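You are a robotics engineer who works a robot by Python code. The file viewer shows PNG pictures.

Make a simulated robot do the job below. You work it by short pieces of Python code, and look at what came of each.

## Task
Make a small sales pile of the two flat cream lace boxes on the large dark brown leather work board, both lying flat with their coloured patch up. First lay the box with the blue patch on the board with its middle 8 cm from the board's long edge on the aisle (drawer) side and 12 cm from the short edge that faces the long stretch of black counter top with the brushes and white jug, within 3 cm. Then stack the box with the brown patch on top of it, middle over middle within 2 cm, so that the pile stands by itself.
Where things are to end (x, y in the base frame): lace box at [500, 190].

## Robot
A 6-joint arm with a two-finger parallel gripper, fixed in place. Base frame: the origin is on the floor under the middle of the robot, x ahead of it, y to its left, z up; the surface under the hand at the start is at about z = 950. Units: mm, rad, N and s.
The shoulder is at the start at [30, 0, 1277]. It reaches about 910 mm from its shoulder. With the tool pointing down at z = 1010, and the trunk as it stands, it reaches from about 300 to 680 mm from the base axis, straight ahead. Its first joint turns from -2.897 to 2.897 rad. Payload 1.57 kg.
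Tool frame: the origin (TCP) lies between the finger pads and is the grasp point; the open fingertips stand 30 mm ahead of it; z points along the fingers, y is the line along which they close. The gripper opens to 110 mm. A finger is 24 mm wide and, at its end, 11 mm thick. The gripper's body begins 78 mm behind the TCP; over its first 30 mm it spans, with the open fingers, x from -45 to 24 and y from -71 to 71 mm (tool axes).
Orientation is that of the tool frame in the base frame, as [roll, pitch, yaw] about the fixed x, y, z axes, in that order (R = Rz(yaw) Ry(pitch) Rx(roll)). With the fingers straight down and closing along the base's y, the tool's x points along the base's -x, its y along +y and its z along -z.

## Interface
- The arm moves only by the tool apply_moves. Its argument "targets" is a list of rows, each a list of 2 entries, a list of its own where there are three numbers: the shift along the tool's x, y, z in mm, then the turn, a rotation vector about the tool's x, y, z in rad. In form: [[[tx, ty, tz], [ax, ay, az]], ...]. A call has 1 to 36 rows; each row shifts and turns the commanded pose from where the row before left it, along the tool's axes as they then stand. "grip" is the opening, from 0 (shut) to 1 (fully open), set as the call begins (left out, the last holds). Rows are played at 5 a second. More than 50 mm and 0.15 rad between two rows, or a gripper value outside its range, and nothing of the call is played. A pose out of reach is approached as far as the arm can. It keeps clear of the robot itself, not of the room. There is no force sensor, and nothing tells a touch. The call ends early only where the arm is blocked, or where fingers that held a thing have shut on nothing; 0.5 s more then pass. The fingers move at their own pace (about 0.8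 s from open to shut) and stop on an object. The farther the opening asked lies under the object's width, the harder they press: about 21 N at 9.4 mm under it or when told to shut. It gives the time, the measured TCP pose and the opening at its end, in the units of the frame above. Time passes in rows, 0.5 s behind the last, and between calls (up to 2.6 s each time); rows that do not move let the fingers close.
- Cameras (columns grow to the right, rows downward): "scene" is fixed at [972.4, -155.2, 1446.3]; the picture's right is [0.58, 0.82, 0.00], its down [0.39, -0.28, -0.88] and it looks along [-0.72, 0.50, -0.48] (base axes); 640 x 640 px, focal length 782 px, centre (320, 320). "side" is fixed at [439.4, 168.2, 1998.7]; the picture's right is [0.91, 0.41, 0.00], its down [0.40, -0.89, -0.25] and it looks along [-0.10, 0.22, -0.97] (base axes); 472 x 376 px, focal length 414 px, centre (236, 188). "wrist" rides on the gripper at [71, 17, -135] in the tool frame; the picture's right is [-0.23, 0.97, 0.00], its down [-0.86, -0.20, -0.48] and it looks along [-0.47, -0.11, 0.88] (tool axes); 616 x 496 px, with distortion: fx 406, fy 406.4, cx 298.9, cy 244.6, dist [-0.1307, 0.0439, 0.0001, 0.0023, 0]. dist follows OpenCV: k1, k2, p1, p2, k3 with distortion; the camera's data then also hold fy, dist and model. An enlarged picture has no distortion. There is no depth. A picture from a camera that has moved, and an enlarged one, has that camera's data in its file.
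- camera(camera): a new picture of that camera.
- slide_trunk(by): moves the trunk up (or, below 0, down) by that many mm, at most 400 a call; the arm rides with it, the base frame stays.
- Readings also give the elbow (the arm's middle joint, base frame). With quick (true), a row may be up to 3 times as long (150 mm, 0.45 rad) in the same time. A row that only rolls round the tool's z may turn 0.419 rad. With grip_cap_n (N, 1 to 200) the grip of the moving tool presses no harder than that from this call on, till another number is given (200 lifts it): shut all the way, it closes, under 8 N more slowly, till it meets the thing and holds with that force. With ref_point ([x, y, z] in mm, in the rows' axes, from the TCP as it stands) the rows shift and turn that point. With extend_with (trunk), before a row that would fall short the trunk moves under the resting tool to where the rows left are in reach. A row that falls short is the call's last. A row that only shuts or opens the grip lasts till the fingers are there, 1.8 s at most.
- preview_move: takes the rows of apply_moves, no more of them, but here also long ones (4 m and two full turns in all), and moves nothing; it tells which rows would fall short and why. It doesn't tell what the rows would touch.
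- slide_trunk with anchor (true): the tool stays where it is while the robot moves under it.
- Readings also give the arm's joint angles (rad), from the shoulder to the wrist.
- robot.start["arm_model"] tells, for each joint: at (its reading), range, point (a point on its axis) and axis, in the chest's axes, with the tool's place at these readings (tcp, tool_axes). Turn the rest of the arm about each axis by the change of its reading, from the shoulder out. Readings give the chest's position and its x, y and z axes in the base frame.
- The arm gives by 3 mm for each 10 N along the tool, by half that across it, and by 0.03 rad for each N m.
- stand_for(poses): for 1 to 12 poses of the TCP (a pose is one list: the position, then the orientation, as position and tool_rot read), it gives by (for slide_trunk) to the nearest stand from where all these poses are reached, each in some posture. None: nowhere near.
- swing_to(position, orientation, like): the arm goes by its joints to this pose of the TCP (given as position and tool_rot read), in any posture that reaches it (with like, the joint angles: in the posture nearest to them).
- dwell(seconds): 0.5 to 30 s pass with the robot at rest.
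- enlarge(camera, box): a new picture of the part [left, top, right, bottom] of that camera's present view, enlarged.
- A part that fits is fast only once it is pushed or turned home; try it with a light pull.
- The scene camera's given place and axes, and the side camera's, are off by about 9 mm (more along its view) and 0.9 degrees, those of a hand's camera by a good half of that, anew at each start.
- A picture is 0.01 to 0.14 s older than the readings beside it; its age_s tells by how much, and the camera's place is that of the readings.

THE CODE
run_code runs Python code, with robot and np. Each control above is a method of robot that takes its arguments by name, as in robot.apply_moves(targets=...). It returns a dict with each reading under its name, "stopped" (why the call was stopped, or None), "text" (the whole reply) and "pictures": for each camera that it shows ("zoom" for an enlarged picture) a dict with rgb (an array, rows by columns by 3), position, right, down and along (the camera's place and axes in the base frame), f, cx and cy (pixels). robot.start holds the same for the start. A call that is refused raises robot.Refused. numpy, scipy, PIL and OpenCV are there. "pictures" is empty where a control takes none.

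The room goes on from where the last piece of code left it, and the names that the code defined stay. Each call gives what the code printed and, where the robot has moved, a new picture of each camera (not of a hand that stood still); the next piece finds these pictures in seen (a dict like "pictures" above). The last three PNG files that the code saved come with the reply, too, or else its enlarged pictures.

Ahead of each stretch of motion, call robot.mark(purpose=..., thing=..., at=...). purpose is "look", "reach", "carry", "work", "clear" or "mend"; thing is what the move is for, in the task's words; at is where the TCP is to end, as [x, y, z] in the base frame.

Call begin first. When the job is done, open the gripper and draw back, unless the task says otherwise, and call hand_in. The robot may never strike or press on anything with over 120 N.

Request:
begin()

```text
The code runs in /workdir/runs/start0.
time: 0.0
position: [100.9, 479.0, 1165.5]
tool_rot: [3.141, -0.001, 3.141]
width: 110.1
joint angles: [-1.424, 0.522, 0.0, 1.644, -0.311, 1.143, 1.114]
elbow: [62.5, 201.3, 1555.9]
trunk travel left (down, up): [-270.0, 320.0]
chest position: [0.4, 0.2, 1276.8]
chest axes: [[1.0, 0.0, 0.0], [0.0, 1.0, 0.0], [0.0, 0.0, 1.0]]
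at 0 s; pictures: scene, wrist, side
```

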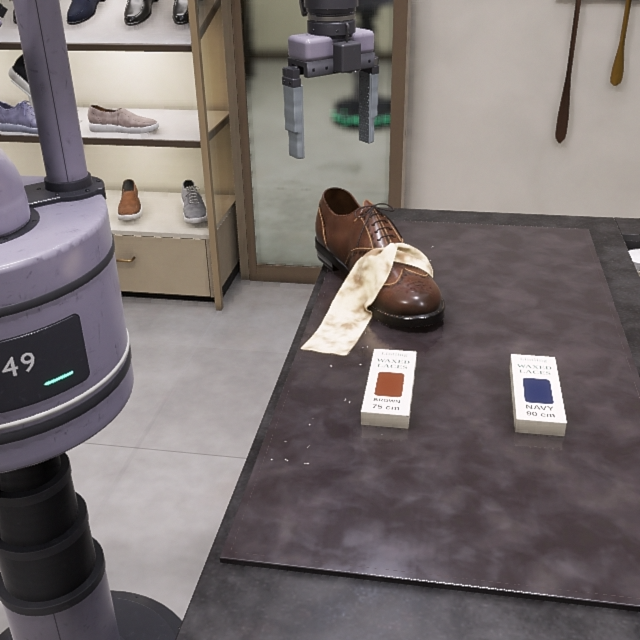

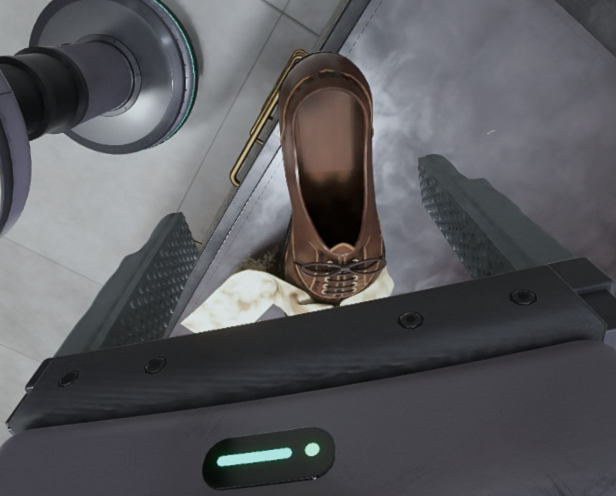

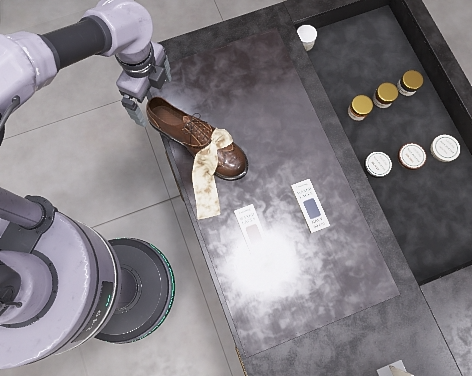

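```python
print({k:v for k,v in robot.start.items() if k!='pictures'})
for k,p in robot.start['pictures'].items():
    print(k,{a:b for a,b in p.items() if a!='rgb'})
from PIL import Image
z1=robot.enlarge(camera='scene',box=[340,320,590,460])
z2=robot.enlarge(camera='side',box=[200,150,360,280])
z3=robot.enlarge(camera='side',box=[180,176,430,376])
for i,z in enumerate([z1,z2,z3]):
    p=z['pictures']['zoom']; print({a:b for a,b in p.items() if a!='rgb'},p['rgb'].shape)
    Image.fromarray(p['rgb']).save(f'z{i}.png')
```

```text
{'stopped': None, 'text': 'time: 0.0\nposition: [100.9, 479.0, 1165.5]\ntool_rot: [3.141, -0.001, 3.141]\nwidth: 110.1\njoint angles: [-1.424, 0.522, 0.0, 1.644, -0.311, 1.143, 1.114]\nelbow: [62.5, 201.3, 1555.9]\ntrunk travel left (down, up): [-270.0, 320.0]\nchest position: [0.4, 0.2, 1276.8]\nchest axes: [[1.0, 0.0, 0.0], [0.0, 1.0, 0.0], [0.0, 0.0, 1.0]]', 'time': 0.0, 'position': [100.9, 479.0, 1165.5], 'tool_rot': [3.141, -0.001, 3.141], 'width': 110.1, 'joint angles': [-1.424, 0.522, 0.0, 1.644, -0.311, 1.143, 1.114], 'elbow': [62.5, 201.3, 1555.9], 'trunk travel left (down, up)': [-270.0, 320.0], 'chest position': [0.4, 0.2, 1276.8], 'chest axes': [[1.0, 0.0, 0.0], [0.0, 1.0, 0.0], [0.0, 0.0, 1.0]], 'arm_model': {'at': [-1.42454, 0.52255, 0.0, 1.64358, -0.31154, 1.14371, 1.11317], 'range': [[-2.86234, 2.86234], [-1.46608, 2.05949], [0.0, 0.0], [0.03491, 2.56563], [-2.86234, 2.86234], [-2.86234, 2.86234], [-3.00197, 3.00197]], 'point': [[30.0, 0.0, -161.9], [30.0, 0.0, 0.0], [37.5, 50.8, 89.2], [59.6, 200.8, 279.2], [74.8, 304.1, 252.6], [100.8, 480.5, 131.8], [100.8, 480.5, 61.8]], 'axis': [[0.0, 0.0, -1.0], [-0.9893, 0.1457, 0.0], [0.0, 0.0, 0.0], [-0.9893, 0.1457, 0.0], [0.1207, 0.8191, -0.5608], [-0.7768, 0.3826, -0.5002], [0.0001,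 0.0, -1.0]], 'slides': [False, False, False, False, False, False, False], 'tcp': [100.8, 480.5, -111.2], 'tool_axes': [[-1.0, 0.0, -0.0001], [0.0, 1.0, 0.0], [0.0001, 0.0, -1.0]]}}
scene {'position': array([ 972.4, -155.2, 1446.3]), 'right': array([0.5754, 0.8179, 0.    ]), 'down': array([ 0.3928, -0.2763, -0.8772]), 'along': array([-0.7174,  0.5047, -0.4802]), 'f': 781.9, 'cx': 320.0, 'cy': 320.0, 'age_s': 0.015}
wrist {'position': array([  30.6,  498.8, 1301.8]), 'right': array([ 2.282e-01,  9.737e-01, -9.000e-04]), 'down': array([ 0.8553, -0.2001,  0.4779]), 'along': array([ 0.4651, -0.1098, -0.8785]), 'f': 406.0, 'cx': 298.9, 'cy': 244.6, 'fy': 406.4, 'dist': array([-1.307e-01,  4.390e-02,  1.000e-04,  2.300e-03,  0.000e+00]), 'model': 'radial', 'age_s': 0.05}
side {'position': array([ 439.4,  168.2, 1998.7]), 'right': array([0.9132, 0.4076, 0.    ]), 'down': array([ 0.3952, -0.8853, -0.2453]), 'along': array([-0.1   ,  0.224 , -0.9695]), 'f': 414.2, 'cx': 236.0, 'cy': 188.0, 'age_s': 0.051}
{'position': array([ 972.4, -155.2, 1446.3]), 'right': array([0.5754, 0.8179, 0.    ]), 'down': array([ 0.3928, -0.2763, -0.8772]), 'along': array([-0.7174,  0.5047, -0.4802]), 'f': 2001.7, 'cx': -51.2, 'cy': 140.8, 'age_s': 0.015} (640, 640, 3)
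{'position': array([ 439.4,  168.2, 1998.7]), 'right': array([0.9132, 0.4076, 0.    ]), 'down': array([ 0.3952, -0.8853, -0.2453]), 'along': array([-0.1   ,  0.224 , -0.9695]), 'f': 1198.1, 'cx': 108.7, 'cy': 109.9, 'age_s': 0.051} (376, 472, 3)
{'position': array([ 439.4,  168.2, 1998.7]), 'right': array([0.9132, 0.4076, 0.    ]), 'down': array([ 0.3952, -0.8853, -0.2453]), 'along': array([-0.1   ,  0.224 , -0.9695]), 'f': 778.8, 'cx': 106.3, 'cy': 22.6, 'age_s': 0.051} (376, 472, 3)
at 0 s; pictures: z0.png, z1.png, z2.png
```

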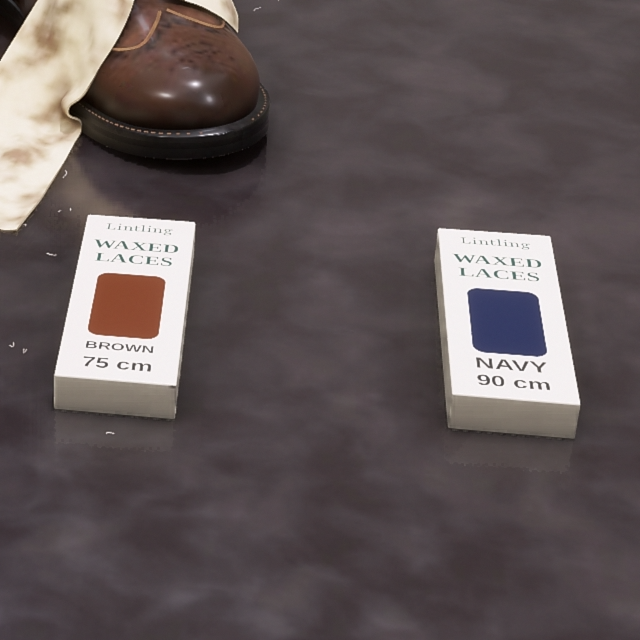

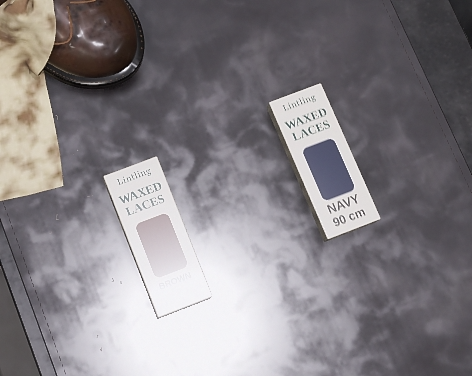

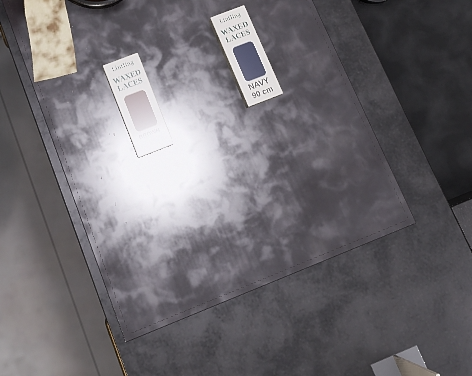

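```python
import cv2
from scipy.spatial.transform import Rotation as Rot
def ray(p,u,v):
    if 'dist' in p and p.get('dist') is not None:
        K=np.array([[p['f'],0,p['cx']],[0,p.get('fy',p['f']),p['cy']],[0,0,1]])
        x,y=cv2.undistortPoints(np.array([[[u,v]]],float),K,np.array(p['dist']))[0,0]
    else:
        x=(u-p['cx'])/p['f'];y=(v-p['cy'])/p['f']
    d=np.array(p['along'])+x*np.array(p['right'])+y*np.array(p['down'])
    return np.array(p['position'],float),d/np.linalg.norm(d)
def onz(p,u,v,z):
    o,d=ray(p,u,v);return o+d*(z-o[2])/d[2]
def tri(*rs):
    A=np.zeros((3,3));b=np.zeros(3)
    for o,d in rs:
        M=np.eye(3)-np.outer(d,d);A+=M;b+=M@o
    x=np.linalg.solve(A,b)
    return x,[round(np.linalg.norm(np.cross(x-o,d)),1) for o,d in rs]
def proj(p,X):
    X=np.array(X,float)-p['position']
    c=np.array([X@p['right'],X@p['down'],X@p['along']])
    if 'dist' in p and p.get('dist') is not None:
        K=np.array([[p['f'],0,p['cx']],[0,p.get('fy',p['f']),p['cy']],[0,0,1]])
        return cv2.projectPoints(c[None],np.zeros(3),np.zeros(3),K,np.array(p['dist']))[0][0,0]
    return np.array([p['cx']+p['f']*c[0]/c[2],p['cy']+p['f']*c[1]/c[2]])
np.set_printoptions(precision=1,suppress=True)
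A=z1['pictures']['zoom'];B=z2['pictures']['zoom'];C=z3['pictures']['zoom']
S=robot.start['pictures']['scene'];D=robot.start['pictures']['side']
brA=[(88,215),(196,222),(177,387),(55,375)];brB=[(104,176),(157,156),(212,296),(157,317)]
nvA=[(438,228),(551,236),(580,404),(453,395)];nvB=[(270,102),(322,82),(380,219),(328,238)]
for a,b in list(zip(brA,brB))+list(zip(nvA,nvB)):
    print(tri(ray(A,*a),ray(B,*b)))
print('board',tri(ray(S,220,558),ray(C,125,342)))
for z in (950,955,960):print(onz(C,125,342,z),onz(C,414,223,z),onz(S,220,558,z),onz(S,640,605,z),onz(S,590,228,z),onz(D,279,25,z))
zs=[robot.enlarge(camera='scene',box=[490,340,590,440]),robot.enlarge(camera='scene',box=[340,340,440,440]),robot.enlarge(camera='side',box=[320,256,472,376])]
for i,z in enumerate(zs):
    Image.fromarray(z['pictures']['zoom']['rgb']).save(f'z{i}.png')
```

```text
(array([356.1, 352.7, 970.9]), [np.float64(3.7), np.float64(3.7)])
(array([391.4, 387.6, 972.4]), [np.float64(3.8), np.float64(3.8)])
(array([483.1, 295.8, 971.7]), [np.float64(4.6), np.float64(4.6)])
(array([447.5, 260.9, 971.2]), [np.float64(4.9), np.float64(4.9)])
(array([462.7, 471.3, 975.3]), [np.float64(2.7), np.float64(2.7)])
(array([497.8, 506.7, 976.1]), [np.float64(2.5), np.float64(2.5)])
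(array([589.1, 413.6, 977. ]), [np.float64(3.6), np.float64(3.6)])
(array([554.2, 380.4, 974.6]), [np.float64(3.2), np.float64(3.2)])
board (array([524.8,  47.9, 952.4]), [np.float64(6.9), np.float64(6.9)])
[521.7  41.5 950. ] [807.5 327.9 950. ] [526.4  54.7 950. ] [762.2 303.1 950. ] [228.7 923.9 950. ] [246.3 906.7 950. ]
[521.3  42.1 955. ] [805.8 327.1 955. ] [530.9  52.6 955. ] [764.4 298.5 955. ] [236.2 913.  955. ] [247.2 903.1 955. ]
[520.9  42.7 960. ] [804.  326.4 960. ] [535.4  50.5 960. ] [766.5 293.9 960. ] [243.7 902.1 960. ] [248.2 899.6 960. ]
at 0 s; pictures: z0.png, z1.png, z2.png
```

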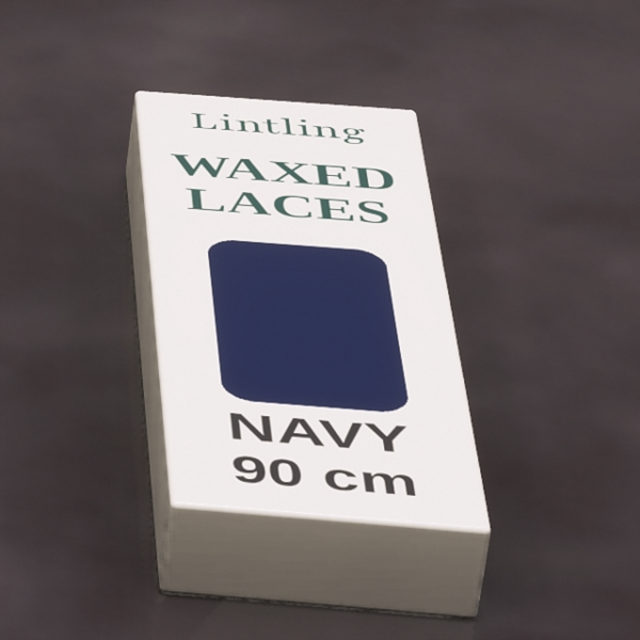

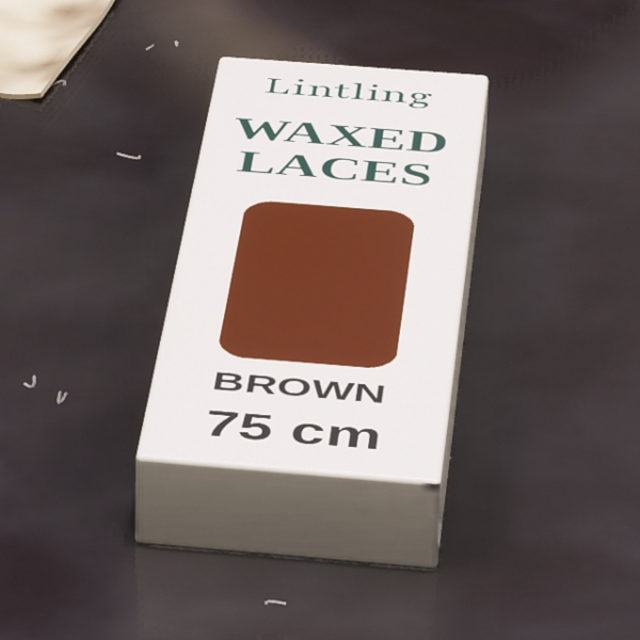

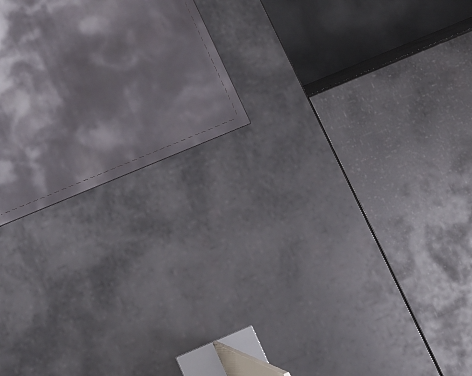

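```python
N=zs[0]['pictures']['zoom'];Bz=zs[1]['pictures']['zoom']
for P,top,bot in [(N,[(136,91),(415,111),(490,531),(171,504)],[(478,616),(162,591)]),(Bz,[(219,56),(488,74),(442,484),(136,458)],[(437,566),(135,543)])]:
    T=np.array([onz(P,*t,974) for t in top]);print(T,T.mean(0),[np.linalg.norm(T[i]-T[(i+1)%4]) for i in range(4)])
    for t,b in zip(T[2:],bot):
        print(tri(ray(P,*b),(t,np.array([0,0,1.]))))
yaw=np.pi-np.pi/4
poses=[[526,443,1070,np.pi,0,yaw],[526,443,985,np.pi,0,yaw],[500,190,985,np.pi,0,yaw],[420,324,985,np.pi,0,yaw],[500,190,1100,np.pi,0,yaw]]
print(robot.stand_for(poses=poses))
print(robot.stand_for(poses=poses[1:]))
g=robot.enlarge(camera='scene',box=[270,55,390,175]);Image.fromarray(g['pictures']['zoom']['rgb']).save('g0.png')
g2=robot.enlarge(camera='side',box=[100,50,200,130]);Image.fromarray(g2['pictures']['zoom']['rgb']).save('g1.png')
```

```text
[[462.9 475.6 974. ]
 [496.7 511.6 974. ]
 [588.5 420.6 974. ]
 [554.4 384.7 974. ]] [525.6 448.1 974. ] [np.float64(49.43429373289528), np.float64(129.2877815845594), np.float64(49.47517120129324), np.float64(129.02550578279582)]
(array([588.7, 420.7, 957.4]), [np.float64(0.3), np.float64(0.3)])
(array([554.6, 384.9, 956.9]), [np.float64(0.3), np.float64(0.3)])
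[[361.3 352.9 974. ]
 [394.7 389.1 974. ]
 [487.  298.3 974. ]
 [453.  262.5 974. ]] [424.  325.7 974. ] [np.float64(49.27019788458397), np.float64(129.4960741344992), np.float64(49.351860874426556), np.float64(128.76662584192204)]
(array([487. , 298.3, 957.8]), [np.float64(0.0), np.float64(0.0)])
(array([453.1, 262.6, 957.1]), [np.float64(0.1), np.float64(0.1)])
{'stopped': None, 'text': 'by: None', 'by': None, 'pictures': {}}
{'stopped': None, 'text': 'by: None', 'by': None, 'pictures': {}}
at 0 s; pictures: scene, wrist, side, g0.png, g1.png
```

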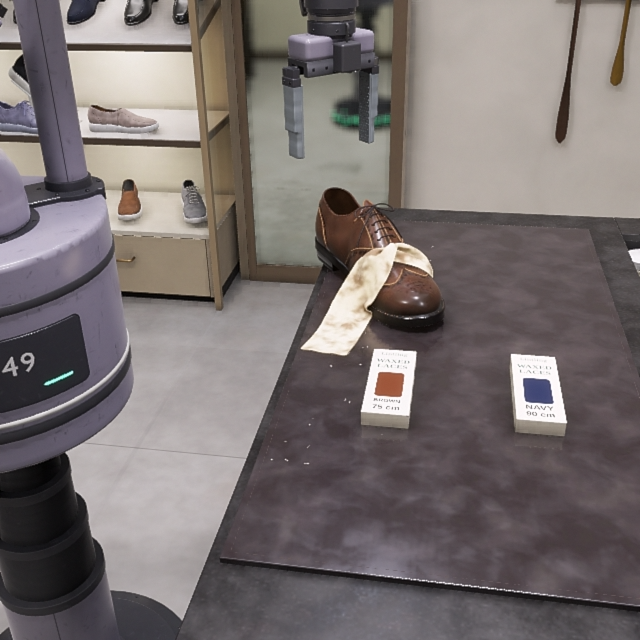

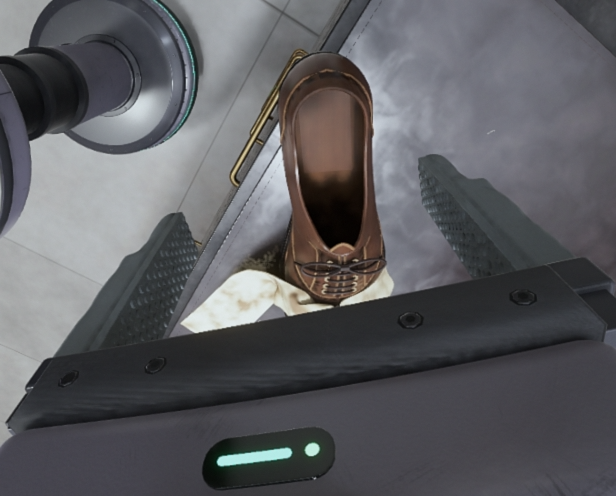

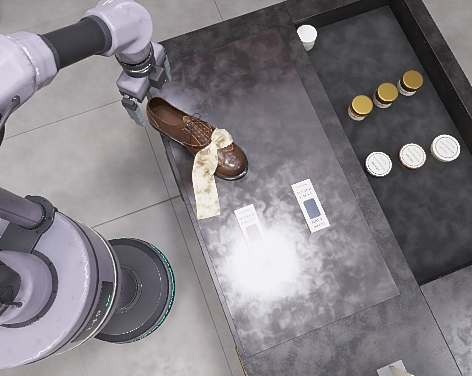

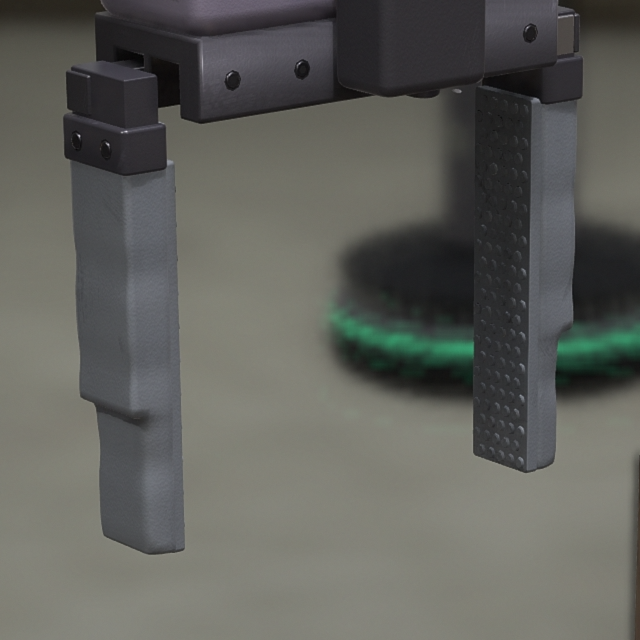

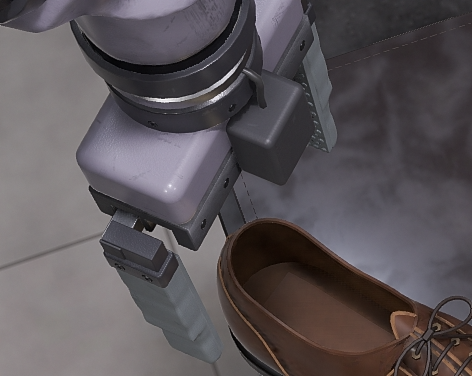

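```python
def Rof(rpy): return Rot.from_euler('xyz',rpy)
cur={'p':np.array(robot.start['position']),'R':Rof(robot.start['tool_rot'])}
def rows_from(pts,p=None,R=None):
    p=cur['p'] if p is None else p;R=cur['R'] if R is None else R
    rows=[]
    for q,Q in pts:
        rows.append([R.inv().apply(np.array(q)-p).tolist(),(R.inv()*Q).as_rotvec().tolist()]);p=np.array(q,float);R=Q
    return rows
Rg=Rof([np.pi,0,yaw])
u=np.array([.7071,.7071,0])
for off in (0,10,15,20,25,30):
    for z in (1060,987):
        q=np.array([526,445,z])-off*u
        r=robot.preview_move(targets=rows_from([(q,Rg)]))
        print(off,z,r['text'])
print(robot.stand_for(poses=poses[2:]))
G=g['pictures']['zoom']
for y in (55,-55,-66):
  for x in (-12,12):
    X=cur['p']+cur['R'].apply([x,y,30]);print(x,y,proj(G,X),proj(g2['pictures']['zoom'],X),proj(robot.start['pictures']['wrist'],X))
```

```text
0 1060 would fall short: row 1 (row 1: the arm is stretched; short by 8.0 mm and 0.017 rad; no clear posture reaches the last pose from here; it does with the tool turned by [0.192, -0.192, 0.0] rad about the base axes; with extend_with the robot looks for a place from which the rows are in reach)
0 987 would fall short: row 1 (row 1: the arm is stretched; short by 7.0 mm and 0.017 rad; no clear posture reaches the last pose from here; it does with the tool turned by [0.192, -0.192, 0.0] rad about the base axes; with extend_with the robot looks for a place from which the rows are in reach)
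10 1060 every row is in reach
10 987 every row is in reach
15 1060 every row is in reach
15 987 every row is in reach
20 1060 every row is in reach
20 987 every row is in reach
25 1060 every row is in reach
25 987 every row is in reach
30 1060 every row is in reach
30 987 every row is in reach
{'stopped': None, 'text': 'by: 0.0', 'by': 0.0, 'pictures': {}}
-12 55 [525.6 456.8] [335.2 155.1] [417.4 208.7]
12 55 [470.8 436.5] [291.2 137. ] [411.9 157.9]
-12 -55 [184.5 526.6] [232.8 346.6] [186.6 256.7]
12 -55 [132.3 504.2] [187.9 327.5] [168.2 212.2]
-12 -66 [148.4 534. ] [222.3 366.3] [165.8 261.1]
12 -66 [ 96.5 511.3] [177.3 347.1] [146.5 217.3]
at 0 s; pictures: scene, wrist, side
```

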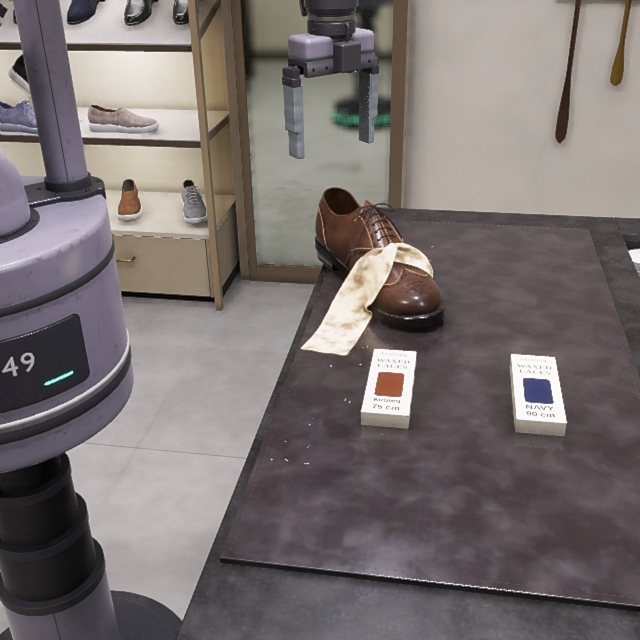

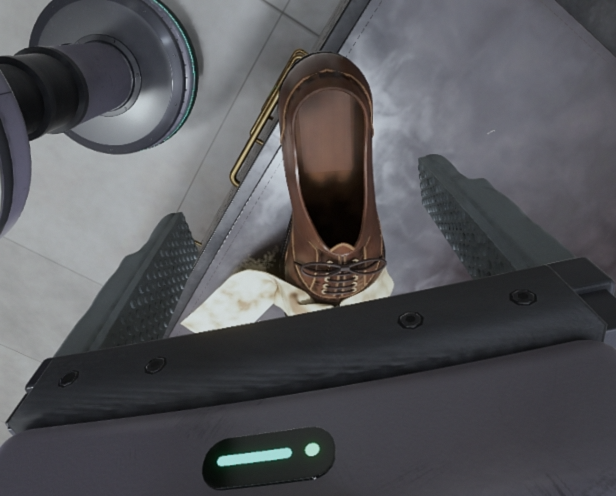

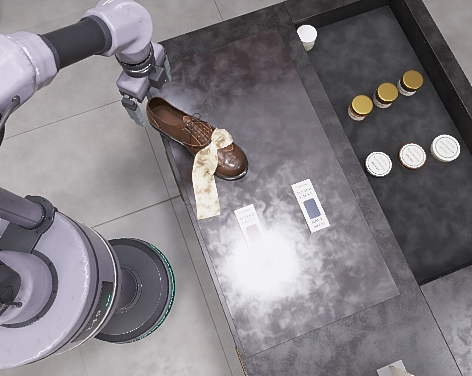

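```python
from scipy.spatial.transform import Slerp
def bez(ctrl,n=400):
    t=np.linspace(0,1,n)[:,None];P=[np.array(c,float)[None]*np.ones((n,1)) for c in ctrl]
    while len(P)>1:P=[(1-t)*a+t*b for a,b in zip(P[:-1],P[1:])]
    return P[0]
def plan(curve,R1,vmax=42,acc=14,vend=5):
    s=np.r_[0,np.cumsum(np.linalg.norm(np.diff(curve,axis=0),axis=1))];L=s[-1]
    ang=(cur['R'].inv()*R1).magnitude()
    for n in range(1,37):
        v=np.array([min(vmax,acc*(i+0.8),vend+acc*0.75*(n-1-i)) for i in range(n)])
        if v.sum()>=L and ang*v.max()/v.sum()<0.14:break
    f=np.cumsum(v)/v.sum();f[-1]=1
    sl=Slerp([0,1],Rot.concatenate([cur['R'],R1]))
    return [(np.array([np.interp(x*L,s,curve[:,k]) for k in range(3)]),sl(min(x,1))) for x in f]
def go(pts,**kw):
    rows=rows_from(pts)
    r=robot.apply_moves(targets=rows,**kw)
    cur['p']=np.array(pts[-1][0],float);cur['R']=pts[-1][1]
    print(r['text'],'\ncmd',cur['p'])
    return r
h=np.array([526,445,1050])-15*u
pts=plan(bez([cur['p'],[330,470,1170],[h[0]-25,h[1]-8,1150],h]),Rg)
pv=robot.preview_move(targets=rows_from(pts));print(len(pts),pv['text'])
if 'every row' in pv['text']:
    robot.mark(purpose='reach',thing='lace box with the blue patch',at=[h[0],h[1],990])
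    r=go(pts)
```

```text
15 every row is in reach
time: 3.4
position: [515.4, 435.1, 1050.1]
tool_rot: [-3.137, 0.003, 2.352]
width: 110.1
joint angles: [-0.733, 1.274, 0.0, 0.565, -0.461, 1.557, 1.063]
elbow: [280.8, 228.2, 1344.3]
joints allow a turn about the tool's z of: [1.92, -4.014]
trunk travel left (down, up): [-270.0, 320.0]
chest position: [0.4, 0.3, 1276.8]
chest axes: [[1.0, 0.0, 0.0], [0.0, 1.0, -0.0001], [0.0, 0.0001, 1.0]] 
cmd [ 515.4  434.4 1050. ]
at 3 s; pictures: scene, wrist, side
```

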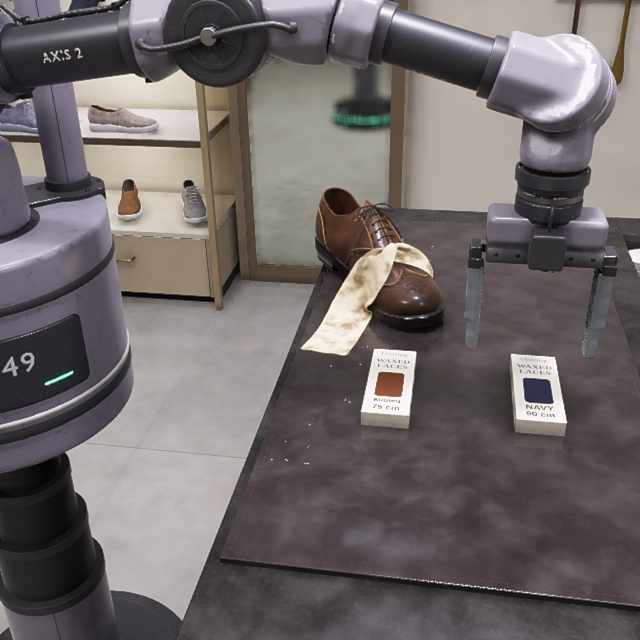

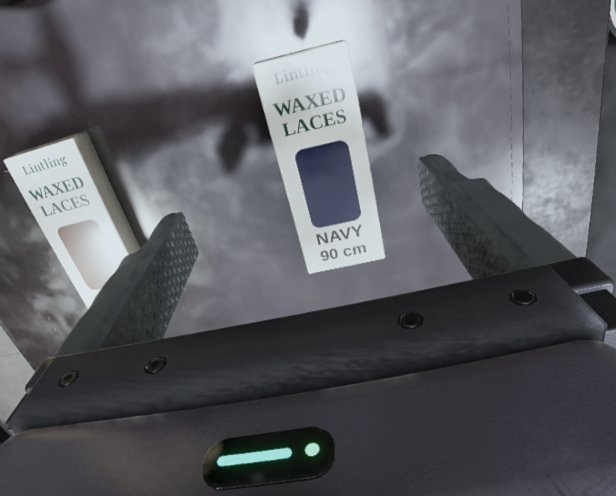

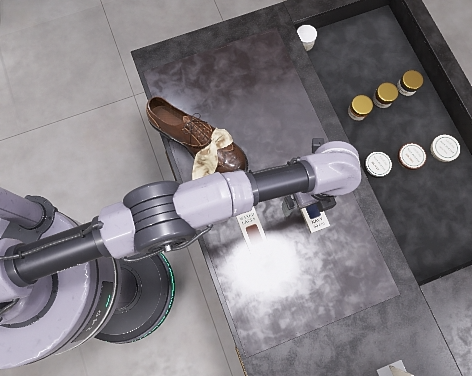

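```python
W1=seen['wrist'];r1=r
g3=robot.enlarge(camera='scene',box=[450,290,610,450]);G3=g3['pictures']['zoom'];Image.fromarray(G3['rgb']).save('g0.png')
w3=robot.enlarge(camera='wrist',box=[160,25,480,283]);W3=w3['pictures']['zoom'];Image.fromarray(W3['rgb']).save('g1.png')
print(g3['text'])
nvW=[(253,63),(346,39),(385,258),(308,274)]
nvN=[(136,91),(415,111),(490,531),(171,504)]
for a,b in zip(nvW,nvN):print(tri(ray(W1,*a),ray(N,*b)))
for z in (970,975,980):
    T=np.array([onz(W1,*t,z) for t in nvW]);print(T.mean(0),np.array([np.linalg.norm(T[i]-T[(i+1)%4]) for i in range(4)]))
Rm=Rof(r['tool_rot'])
for y in (55,66,-55,-66):
  for x in (-12,12):
    X=np.array(r['position'])+Rm.apply([x,y,30]);print(x,y,proj(G3,X),proj(W3,X))
```

```text
4.00 times; it has an f, cx and cy of its own
(array([465.7, 474.1, 975.5]), [np.float64(1.3), np.float64(1.3)])
(array([499.1, 507.6, 976.6]), [np.float64(0.4), np.float64(0.4)])
(array([588.3, 420.5, 973.9]), [np.float64(0.3), np.float64(0.3)])
(array([554.3, 385.5, 973.5]), [np.float64(0.4), np.float64(0.4)])
[528.  446.2 970. ] [ 47.  126.8  48.9 127.1]
[526.8 447.4 975. ] [ 45.9 123.9  47.8 124.1]
[525.7 448.7 980. ] [ 44.8 121.   46.6 121.2]
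-12 55 [527.1 281. ] [489.6 365. ]
12 55 [516.9 234.6] [480.4 271.1]
-12 66 [571.1 285.1] [535.3 355.5]
12 66 [559.7 238.5] [529.1 260.3]
-12 -55 [ 97.1 241.1] [ 63.5 452.9]
12 -55 [ 97.6 196.5] [ 28.8 370.6]
-12 -66 [ 55.1 237.2] [ 23.8 461.1]
12 -66 [ 56.5 192.8] [-13.1 379.8]
at 3 s; pictures: g0.png, g1.png
```

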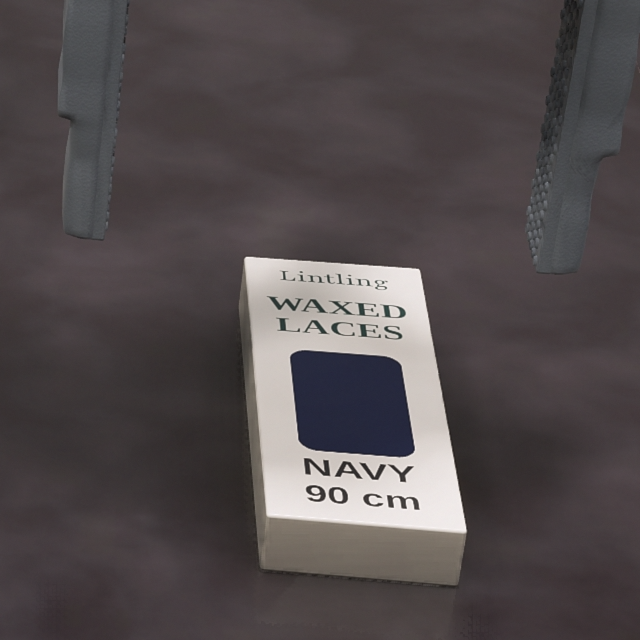

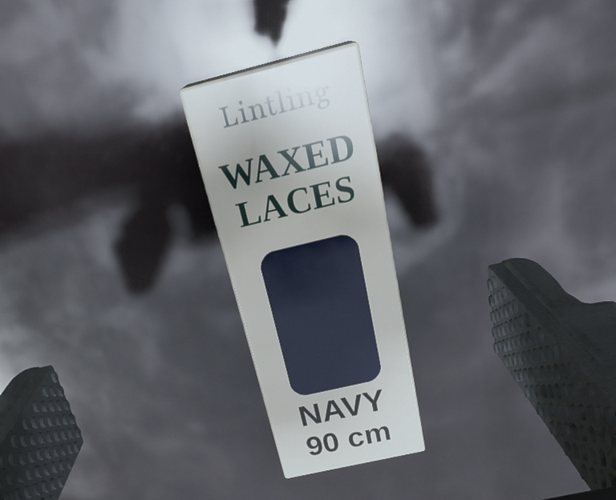

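```python
from scipy.optimize import least_squares
G2=g2['pictures']['zoom']
r0=robot.start
def cam_adj(p,e):
    M=np.array([p['right'],p['down'],p['along']],float)
    q=dict(p);q['position']=np.array(p['position'])+M.T@e[:3]
    M2=Rot.from_rotvec(e[3:]).as_matrix()@M
    q['right'],q['down'],q['along']=M2
    return q
def boxpt(b,dim,i,bottom=False):
    a=np.array([np.cos(b[2]),np.sin(b[2]),0]);c=np.array([a[1],-a[0],0])
    sa,sc=[(1,-1),(1,1),(-1,1),(-1,-1)][i]
    return np.array([b[0],b[1],dim[3]+(0 if bottom else dim[2])])+sa*a*dim[0]/2+sc*c*dim[1]/2
obs=[] # cam id, pic, kind, data, uv, sigma
for i,uv in enumerate(nvN):obs.append((0,N,'b',(0,i,False),uv,2))
for i,uv in ((2,(478,616)),(3,(162,591))):obs.append((0,N,'b',(0,i,True),uv,3))
for i,uv in enumerate([(219,56),(488,74),(442,484),(136,458)]):obs.append((0,Bz,'b',(1,i,False),uv,2))
for i,uv in ((2,(437,566)),(3,(135,543))):obs.append((0,Bz,'b',(1,i,True),uv,3))
for i,uv in enumerate(nvB):obs.append((1,B,'b',(0,i,False),uv,1.2))
for i,uv in enumerate(brB):obs.append((1,B,'b',(1,i,False),uv,1.2))
for i,uv in enumerate([(180,89),(357,41),(425,451),(285,478)]):obs.append((2,W3,'b',(0,i,False),uv,1.5))
for i,uv in ((0,(4,160)),(1,(73,135))):obs.append((2,W1,'b',(1,i,False),uv,2))
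for d,uv in (((-1,1),(527,472)),((1,1),(474,453)),((-1,-1),(184,550))):obs.append((0,G,'f',(r0,)+d,uv,4))
for d,uv in (((-1,1),(537,273)),((1,1),(527,232)),((-1,-1),(104,239))):obs.append((0,G3,'f',(r1,)+d,uv,4))
for d,uv in (((-1,1),(494,346)),((1,1),(488,266)),((-1,-1),(82,440)),((1,-1),(52,365))):obs.append((2,W3,'f',(r1,)+d,uv,3))
for d,uv in (((-1,1),(328,152)),((-1,-1),(222,352))):obs.append((1,G2,'f',(r0,)+d,uv,5))
def fit(obs,nb=2,b0=[526,446,2.356,423,325,2.356]):
    def res(x):
        e=x[:18].reshape(3,6);dim=x[18:22];hw=x[22];b=x[23:].reshape(-1,3)
        out=[]
        for k,s in enumerate((1,1,.55)):out+=list(e[k]/(s*np.array([5,5,8,.009,.009,.009])))
        out.append((hw-11.5)/1)
        for c,p,kind,d,uv,sg in obs:
            if kind=='b':X=boxpt(b[d[0]],dim,d[1],d[2])
            else:X=np.array(d[0]['position'])+Rof(d[0]['tool_rot']).apply([d[1]*hw,d[2]*d[0]['width']/2,30])
            out+=list((proj(cam_adj(p,e[c]),X)-uv)/sg)
        return np.array(out)
    x0=np.r_[np.zeros(18),130,50,17,957,11,b0]
    s=least_squares(res,x0,x_scale='jac');sd=np.sqrt(np.diag(np.linalg.inv(s.jac.T@s.jac)))
    with np.printoptions(precision=3):print(s.x[:18].reshape(3,6),s.x[18:],sd[18:],2*s.cost,len(s.fun),sep='\n')
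    return s
sol=fit(obs)
E=sol.x[:18].reshape(3,6)
zb=sol.x[21]
print(tri(ray(cam_adj(S,E[0]),220,558),ray(cam_adj(C,E[1]),125,342)))
print(onz(cam_adj(C,E[1]),414,223,zb),onz(cam_adj(S,E[0]),220,558,zb),onz(cam_adj(S,E[0]),640,605,zb))
```

```text
[[ 0.277 -1.553 -6.666 -0.002  0.004 -0.016]
 [ 2.859 -1.786  4.326  0.001 -0.001  0.004]
 [-2.762  3.368 -8.489  0.     0.004 -0.002]]
[129.397  49.526  16.926 957.235  11.09  525.612 443.747   2.356 420.012
 323.782   2.359]
[0.469 0.237 0.357 0.74  0.339 0.424 0.453 0.003 0.662 0.552 0.003]
36.33267689033155
95
(array([525. ,  47.4, 955.9]), [np.float64(0.8), np.float64(0.8)])
[806.5 331.3 957.2] [526.7  47.5 957.2] [765.6 289.7 957.2]
at 3 s; pictures: none, as the robot has not moved
```

```python
gp=np.array([525.6,443.7,991])-10*u
pts=plan(bez([cur['p'],gp+[0,0,30],gp]),Rg,vmax=25)
pv=robot.preview_move(targets=rows_from(pts));print(len(pts),pv['text'])
Z=[[0,0,0],[0,0,0]]
if 'every row' in pv['text']:
    robot.mark(purpose='reach',thing='lace box with the blue patch',at=gp.tolist())
    r=go(pts,grip=0.85)
    if r['stopped'] is None and np.linalg.norm(np.array(r['position'])-gp)<4:
        r=robot.apply_moves(targets=[Z],grip=0,grip_cap_n=12);print(r['text'])
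g4=robot.enlarge(camera='scene',box=[460,310,610,460])
```

```text
5 every row is in reach
time: 4.9
position: [517.0, 438.1, 991.5]
tool_rot: [3.138, -0.002, 2.352]
width: 94.2
joint angles: [-0.731, 1.379, 0.0, 0.536, -0.417, 1.449, 1.103]
elbow: [283.7, 231.6, 1304.3]
joints allow a turn about the tool's z of: [1.92, -4.014]
trunk travel left (down, up): [-270.0, 320.0]
chest position: [0.3, 0.1, 1276.8]
chest axes: [[1.0, 0.0, 0.0001], [0.0, 1.0, 0.0001], [-0.0001, -0.0001, 1.0]] 
cmd [518.5 436.6 991. ]
time: 7.7
position: [517.1, 438.3, 991.4]
tool_rot: [3.138, 0.0, 2.352]
width: 48.4
joint angles: [-0.733, 1.379, 0.0, 0.538, -0.417, 1.449, 1.105]
elbow: [283.7, 231.6, 1304.3]
joints allow a turn about the tool's z of: [1.92, -4.014]
trunk travel left (down, up): [-270.0, 320.0]
chest position: [0.4, 0.2, 1276.8]
chest axes: [[1.0, 0.0, 0.0], [0.0, 1.0, 0.0], [0.0, 0.0, 1.0]]
at 8 s; pictures: scene, wrist, side, 035_zoom.png
```

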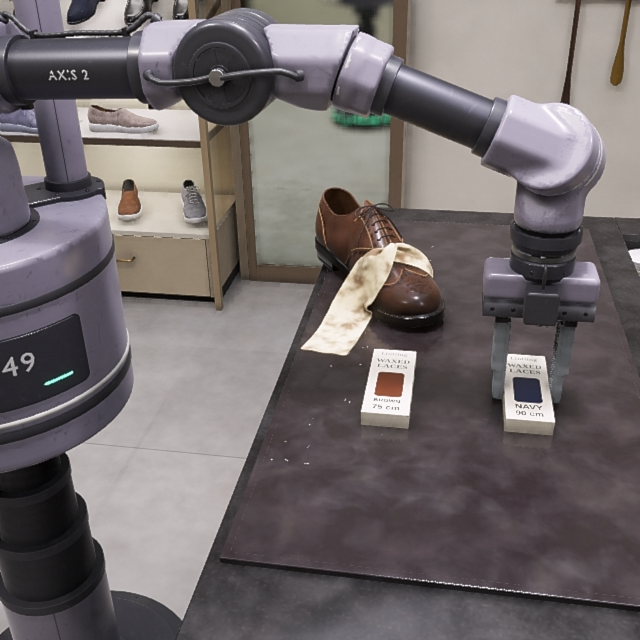

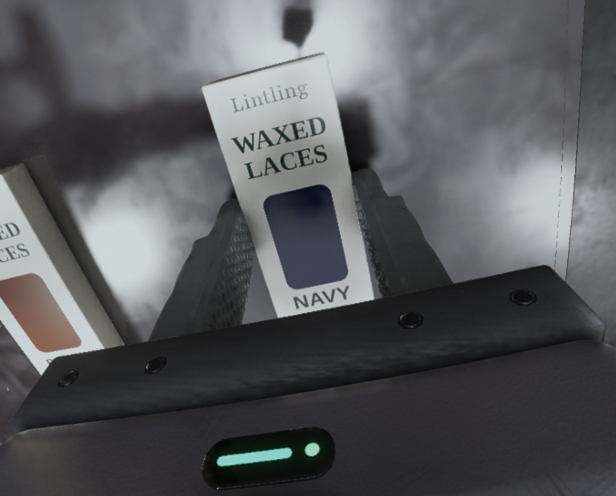

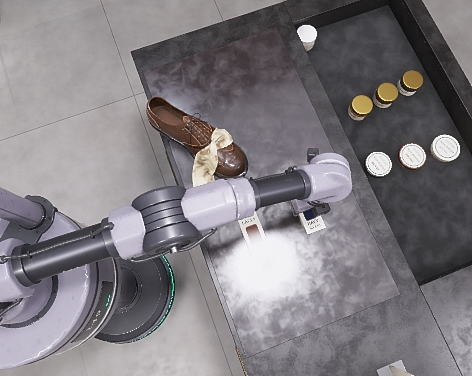

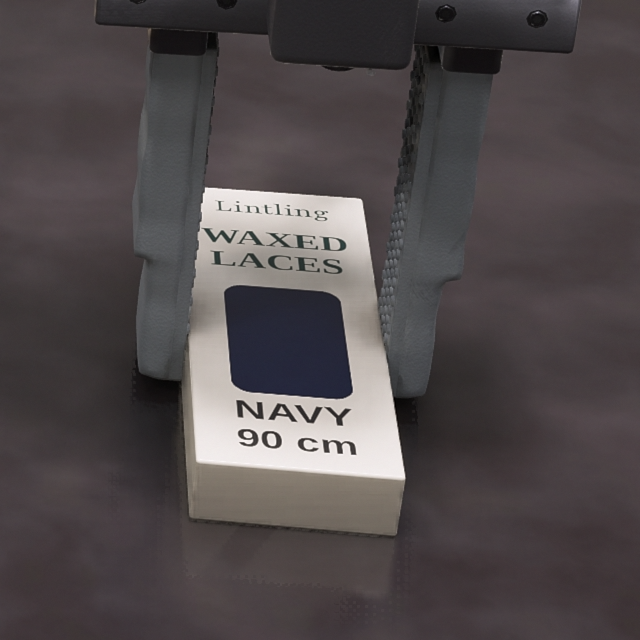

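```python
tp=np.array([498.5,189,991.0])
up=np.array([0,0,1.])
curve=bez([cur['p'],cur['p']+60*up-3*u,cur['p']+75*up-15*u,tp+80*up,tp+60*up,tp])
pts=plan(curve,Rg,vmax=38,acc=11,vend=4)
print(np.array([p for p,_ in pts]))
pv=robot.preview_move(targets=rows_from(pts));print(len(pts),pv['text'])
if 'every row' in pv['text']:
    robot.mark(purpose='carry',thing='lace box with the blue patch',at=tp.tolist())
    r=go(pts)
g5=robot.enlarge(camera='scene',box=[260,360,440,540])
```

```text
[[ 518.2  436.2  999.1]
 [ 516.9  433.  1016.9]
 [ 513.8  415.3 1038.1]
 [ 510.4  383.  1050.5]
 [ 507.6  348.6 1056.1]
 [ 505.2  313.8 1058.1]
 [ 503.   278.9 1057.3]
 [ 501.1  244.3 1053. ]
 [ 499.5  212.1 1042.5]
 [ 498.7  193.6 1024.2]
 [ 498.5  189.3 1005.9]
 [ 498.5  189.   994.7]
 [ 498.5  189.   991. ]]
13 every row is in reach
time: 10.6
position: [499.1, 191.9, 993.1]
tool_rot: [-3.14, 0.002, 2.353]
width: 48.4
joint angles: [-0.387, 0.88, 0.0, 1.621, -0.199, 0.747, 0.984]
elbow: [295.9, 111.1, 1469.0]
joints allow a turn about the tool's z of: [1.92, -4.014]
trunk travel left (down, up): [-270.0, 320.0]
chest position: [0.6, 0.2, 1276.8]
chest axes: [[1.0, 0.0, -0.0002], [0.0, 1.0, 0.0], [0.0002, 0.0, 1.0]] 
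cmd [498.5 189.  991. ]
at 11 s; pictures: scene, wrist, side, 039_zoom.png
```

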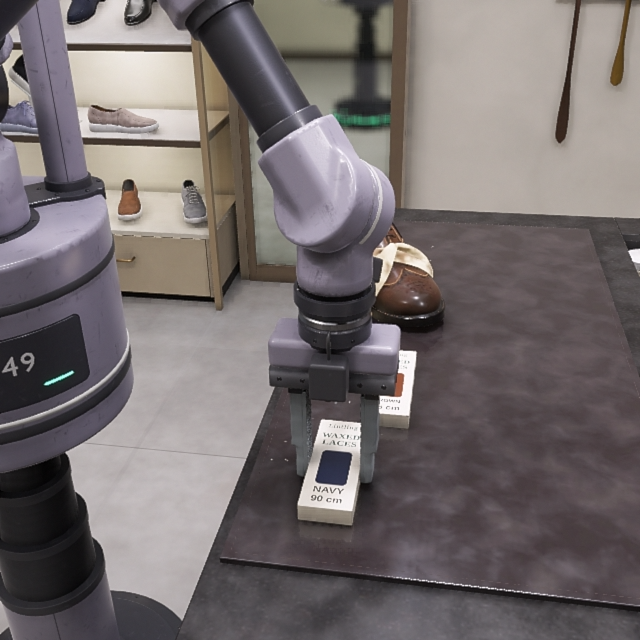

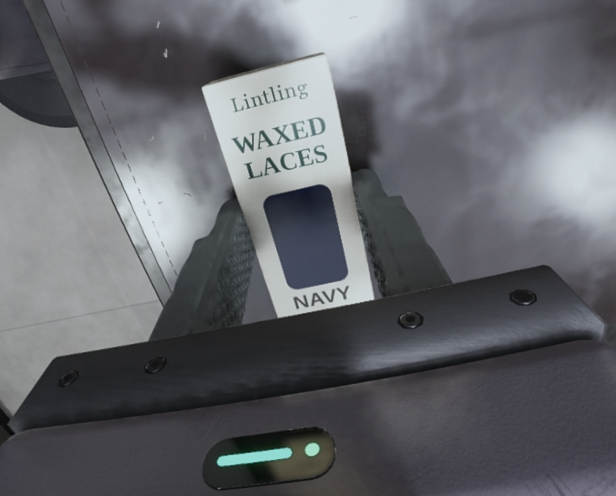

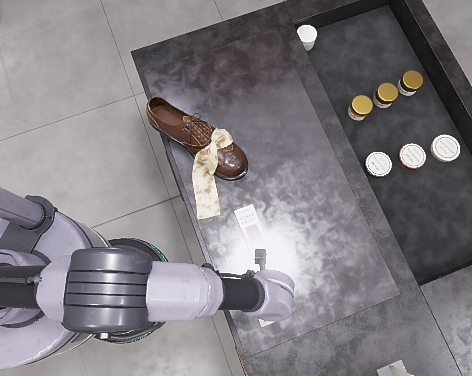

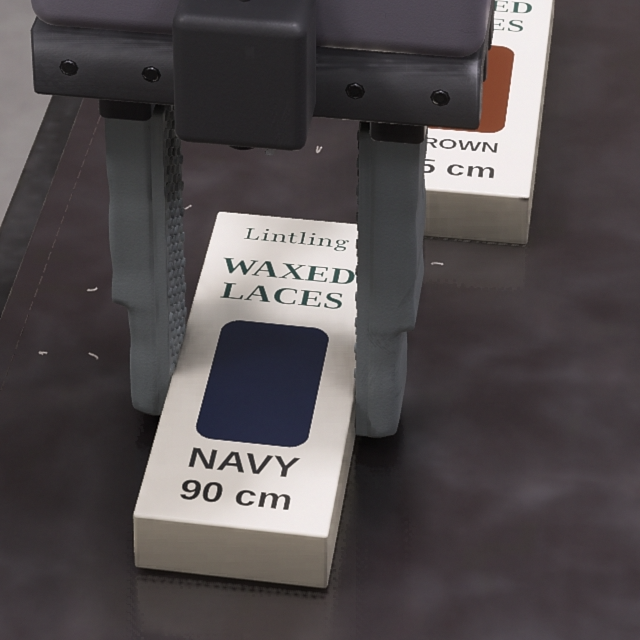

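```python
c=robot.camera(camera='wrist');print(c['text']);print(c['pictures']['wrist']['position'],W1['position'],r1['position'])
G5=cam_adj(g5['pictures']['zoom'],E[0])
for z in (974.2,976):print([onz(G5,*t,z) for t in [(218,212),(328,536),(134,516)]])
q=robot.enlarge(camera='scene',box=[280,450,387,557])
```

```text
taken
[ 461.6  253.9 1128.1] [ 478.9  499.6 1185.3] [515.4, 435.1, 1050.1]
[array([435.2, 218.5, 974.2]), array([562. , 161.7, 974.2]), array([527.5, 127.1, 974.2])]
[array([437.3, 217.1, 976. ]), array([563.5, 160.5, 976. ]), array([529.2, 126. , 976. ])]
at 11 s; pictures: 042_zoom.png
```

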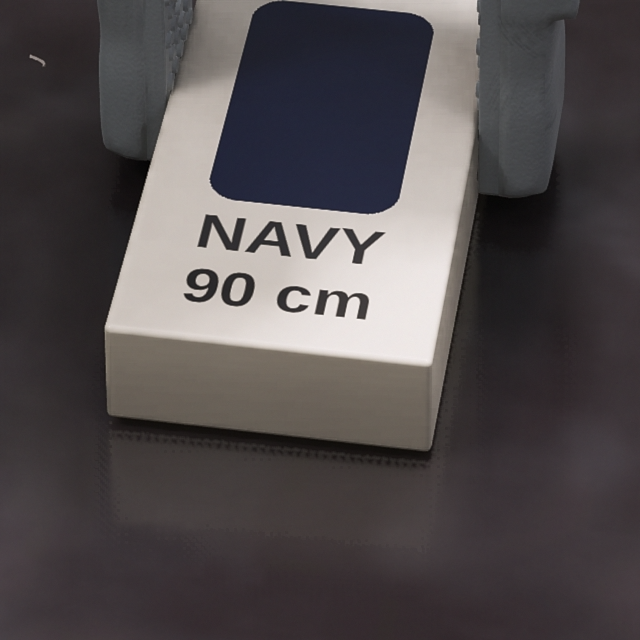

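```python
r=go([(tp-2.2*up,Rg)])
robot.mark(purpose='clear',thing='lace box with the blue patch',at=cur['p'].tolist())
r=robot.apply_moves(targets=[Z],grip=0.72);print(r['position'],r['width'],r['stopped'])
bp=np.array([420,323.8,990.5])
curve=bez([cur['p'],cur['p']+55*up,cur['p']+65*up,bp+65*up,bp+55*up,bp])
pts=plan(curve,Rg,vmax=34,acc=11,vend=4)
pv=robot.preview_move(targets=rows_from(pts));print(len(pts),pv['text'])
if 'every row' in pv['text'] and r['width']>70:
    robot.mark(purpose='reach',thing='lace box with the brown patch',at=bp.tolist())
    r=go(pts)
g6=robot.enlarge(camera='scene',box=[260,330,460,530])
```

```text
time: 11.2
position: [499.4, 190.6, 990.7]
tool_rot: [3.141, 0.002, 2.353]
width: 48.4
joint angles: [-0.386, 0.883, 0.0, 1.62, -0.194, 0.74, 0.984]
elbow: [296.9, 109.8, 1466.3]
joints allow a turn about the tool's z of: [1.92, -4.014]
trunk travel left (down, up): [-270.0, 320.0]
chest position: [0.2, 0.1, 1276.8]
chest axes: [[1.0, 0.0, 0.0002], [0.0, 1.0, 0.0001], [-0.0002, -0.0001, 1.0]] 
cmd [498.5 189.  988.8]
[498.4, 191.8, 990.3] 79.4 None
11 every row is in reach
time: 14.7
position: [419.5, 325.2, 992.4]
tool_rot: [3.141, 0.002, 2.353]
width: 79.4
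joint angles: [-0.696, 0.885, 0.0, 1.611, -0.199, 0.75, 1.292]
elbow: [250.7, 185.6, 1464.6]
joints allow a turn about the tool's z of: [1.745, -4.189]
trunk travel left (down, up): [-270.0, 320.0]
chest position: [0.5, 0.2, 1276.8]
chest axes: [[1.0, 0.0, -0.0001], [0.0, 1.0, 0.0], [0.0001, 0.0, 1.0]] 
cmd [420.  323.8 990.5]
at 15 s; pictures: scene, wrist, side, 047_zoom.png
```

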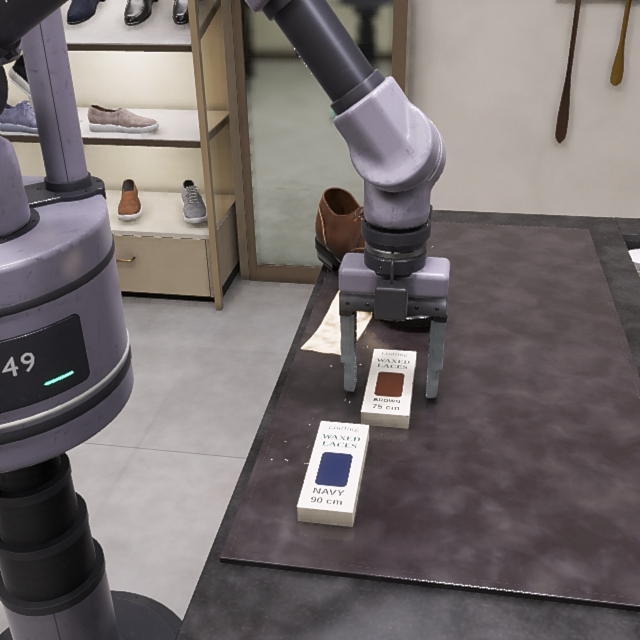

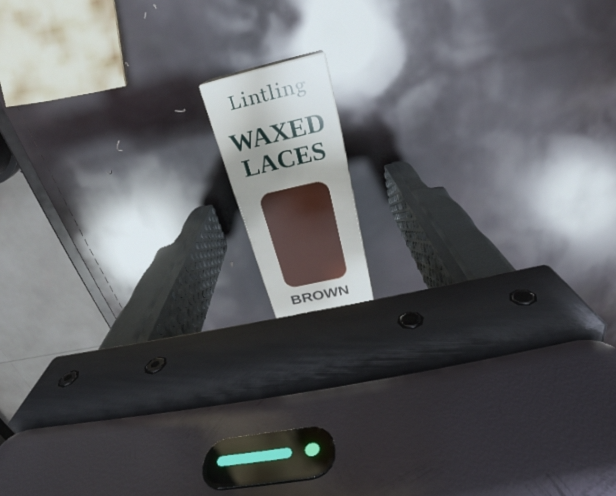

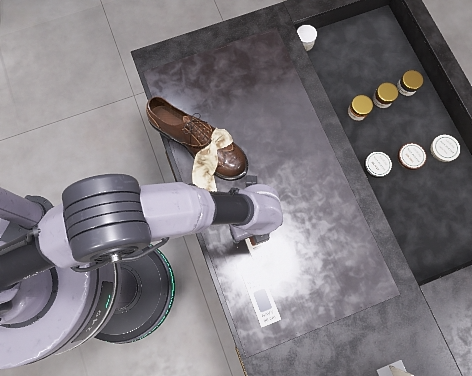

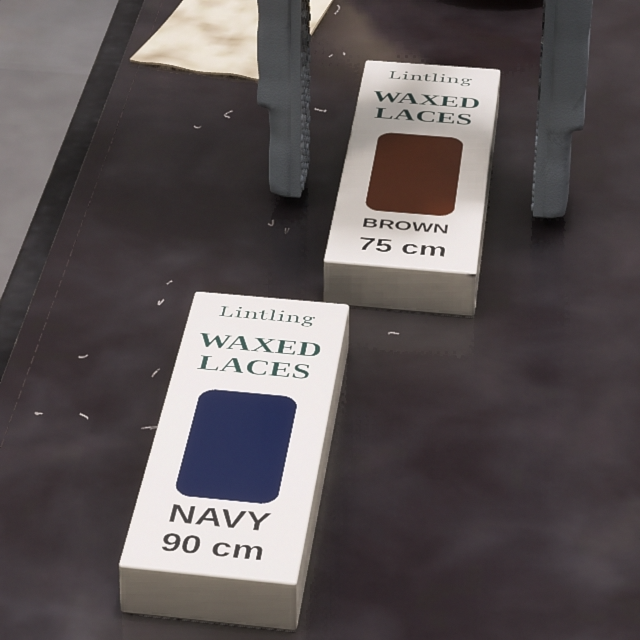

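```python
G6=cam_adj(g6['pictures']['zoom'],E[0])
Tn=np.array([onz(G6,*t,974.2) for t in [(195,292),(349,304),(298,584),(120,566)]])
Tb=np.array([onz(G6,*t,974.2) for t in [(366,60),(500,69),(477,274),(324,261)]])
print(Tn,Tn.mean(0),Tb.mean(0))
r=robot.apply_moves(targets=[Z],grip=0,grip_cap_n=12);print(r['position'],r['width'],r['stopped'])
sp=bp+(Tn.mean(0)-Tb.mean(0))+np.array([-0.5,-0.8,16.2]);print(sp)
curve=bez([cur['p'],cur['p']+60*up,cur['p']+70*up,sp+55*up,sp+45*up,sp])
pts=plan(curve,Rg,vmax=30,acc=9,vend=3)
print(np.array([p for p,_ in pts]))
pv=robot.preview_move(targets=rows_from(pts));print(len(pts),pv['text'])
if 'every row' in pv['text'] and 44<r['width']<52 and np.linalg.norm(sp[:2]-[499,190])<8:
    robot.mark(purpose='carry',thing='lace box with the brown patch',at=sp.tolist())
    r=go(pts)
g7=robot.enlarge(camera='scene',box=[260,380,420,540])
```

```text
[[437.3 216.5 974.2]
 [471.9 252.2 974.2]
 [564.2 160.9 974.2]
 [529.3 125.7 974.2]] [500.7 188.8 974.2] [420.  323.9 974.2]
[419.4, 325.3, 992.6] 48.8 None
[ 500.1  188.  1006.7]
[[ 420.   323.8  997. ]
 [ 420.4  323.2 1011.6]
 [ 424.3  316.4 1032.7]
 [ 435.9  296.9 1047. ]
 [ 449.3  274.1 1052.6]
 [ 463.1  250.8 1054.1]
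 [ 476.8  227.4 1052.5]
 [ 490.2  204.8 1045.9]
 [ 498.2  191.3 1032.6]
 [ 500.   188.2 1018.2]
 [ 500.1  188.  1009.4]
 [ 500.1  188.  1006.7]]
12 every row is in reach
time: 19.5
position: [500.5, 189.8, 1009.7]
tool_rot: [3.14, 0.0, 2.355]
width: 48.7
joint angles: [-0.382, 0.845, 0.0, 1.623, -0.206, 0.778, 0.969]
elbow: [291.4, 104.5, 1477.9]
joints allow a turn about the tool's z of: [1.92, -3.84]
trunk travel left (down, up): [-270.0, 320.0]
chest position: [0.0, -0.3, 1276.9]
chest axes: [[1.0, -0.0001, 0.0003], [0.0001, 1.0, 0.0004], [-0.0003, -0.0004, 1.0]] 
cmd [ 500.1  188.  1006.7]
at 20 s; pictures: scene, wrist, side, 052_zoom.png
```

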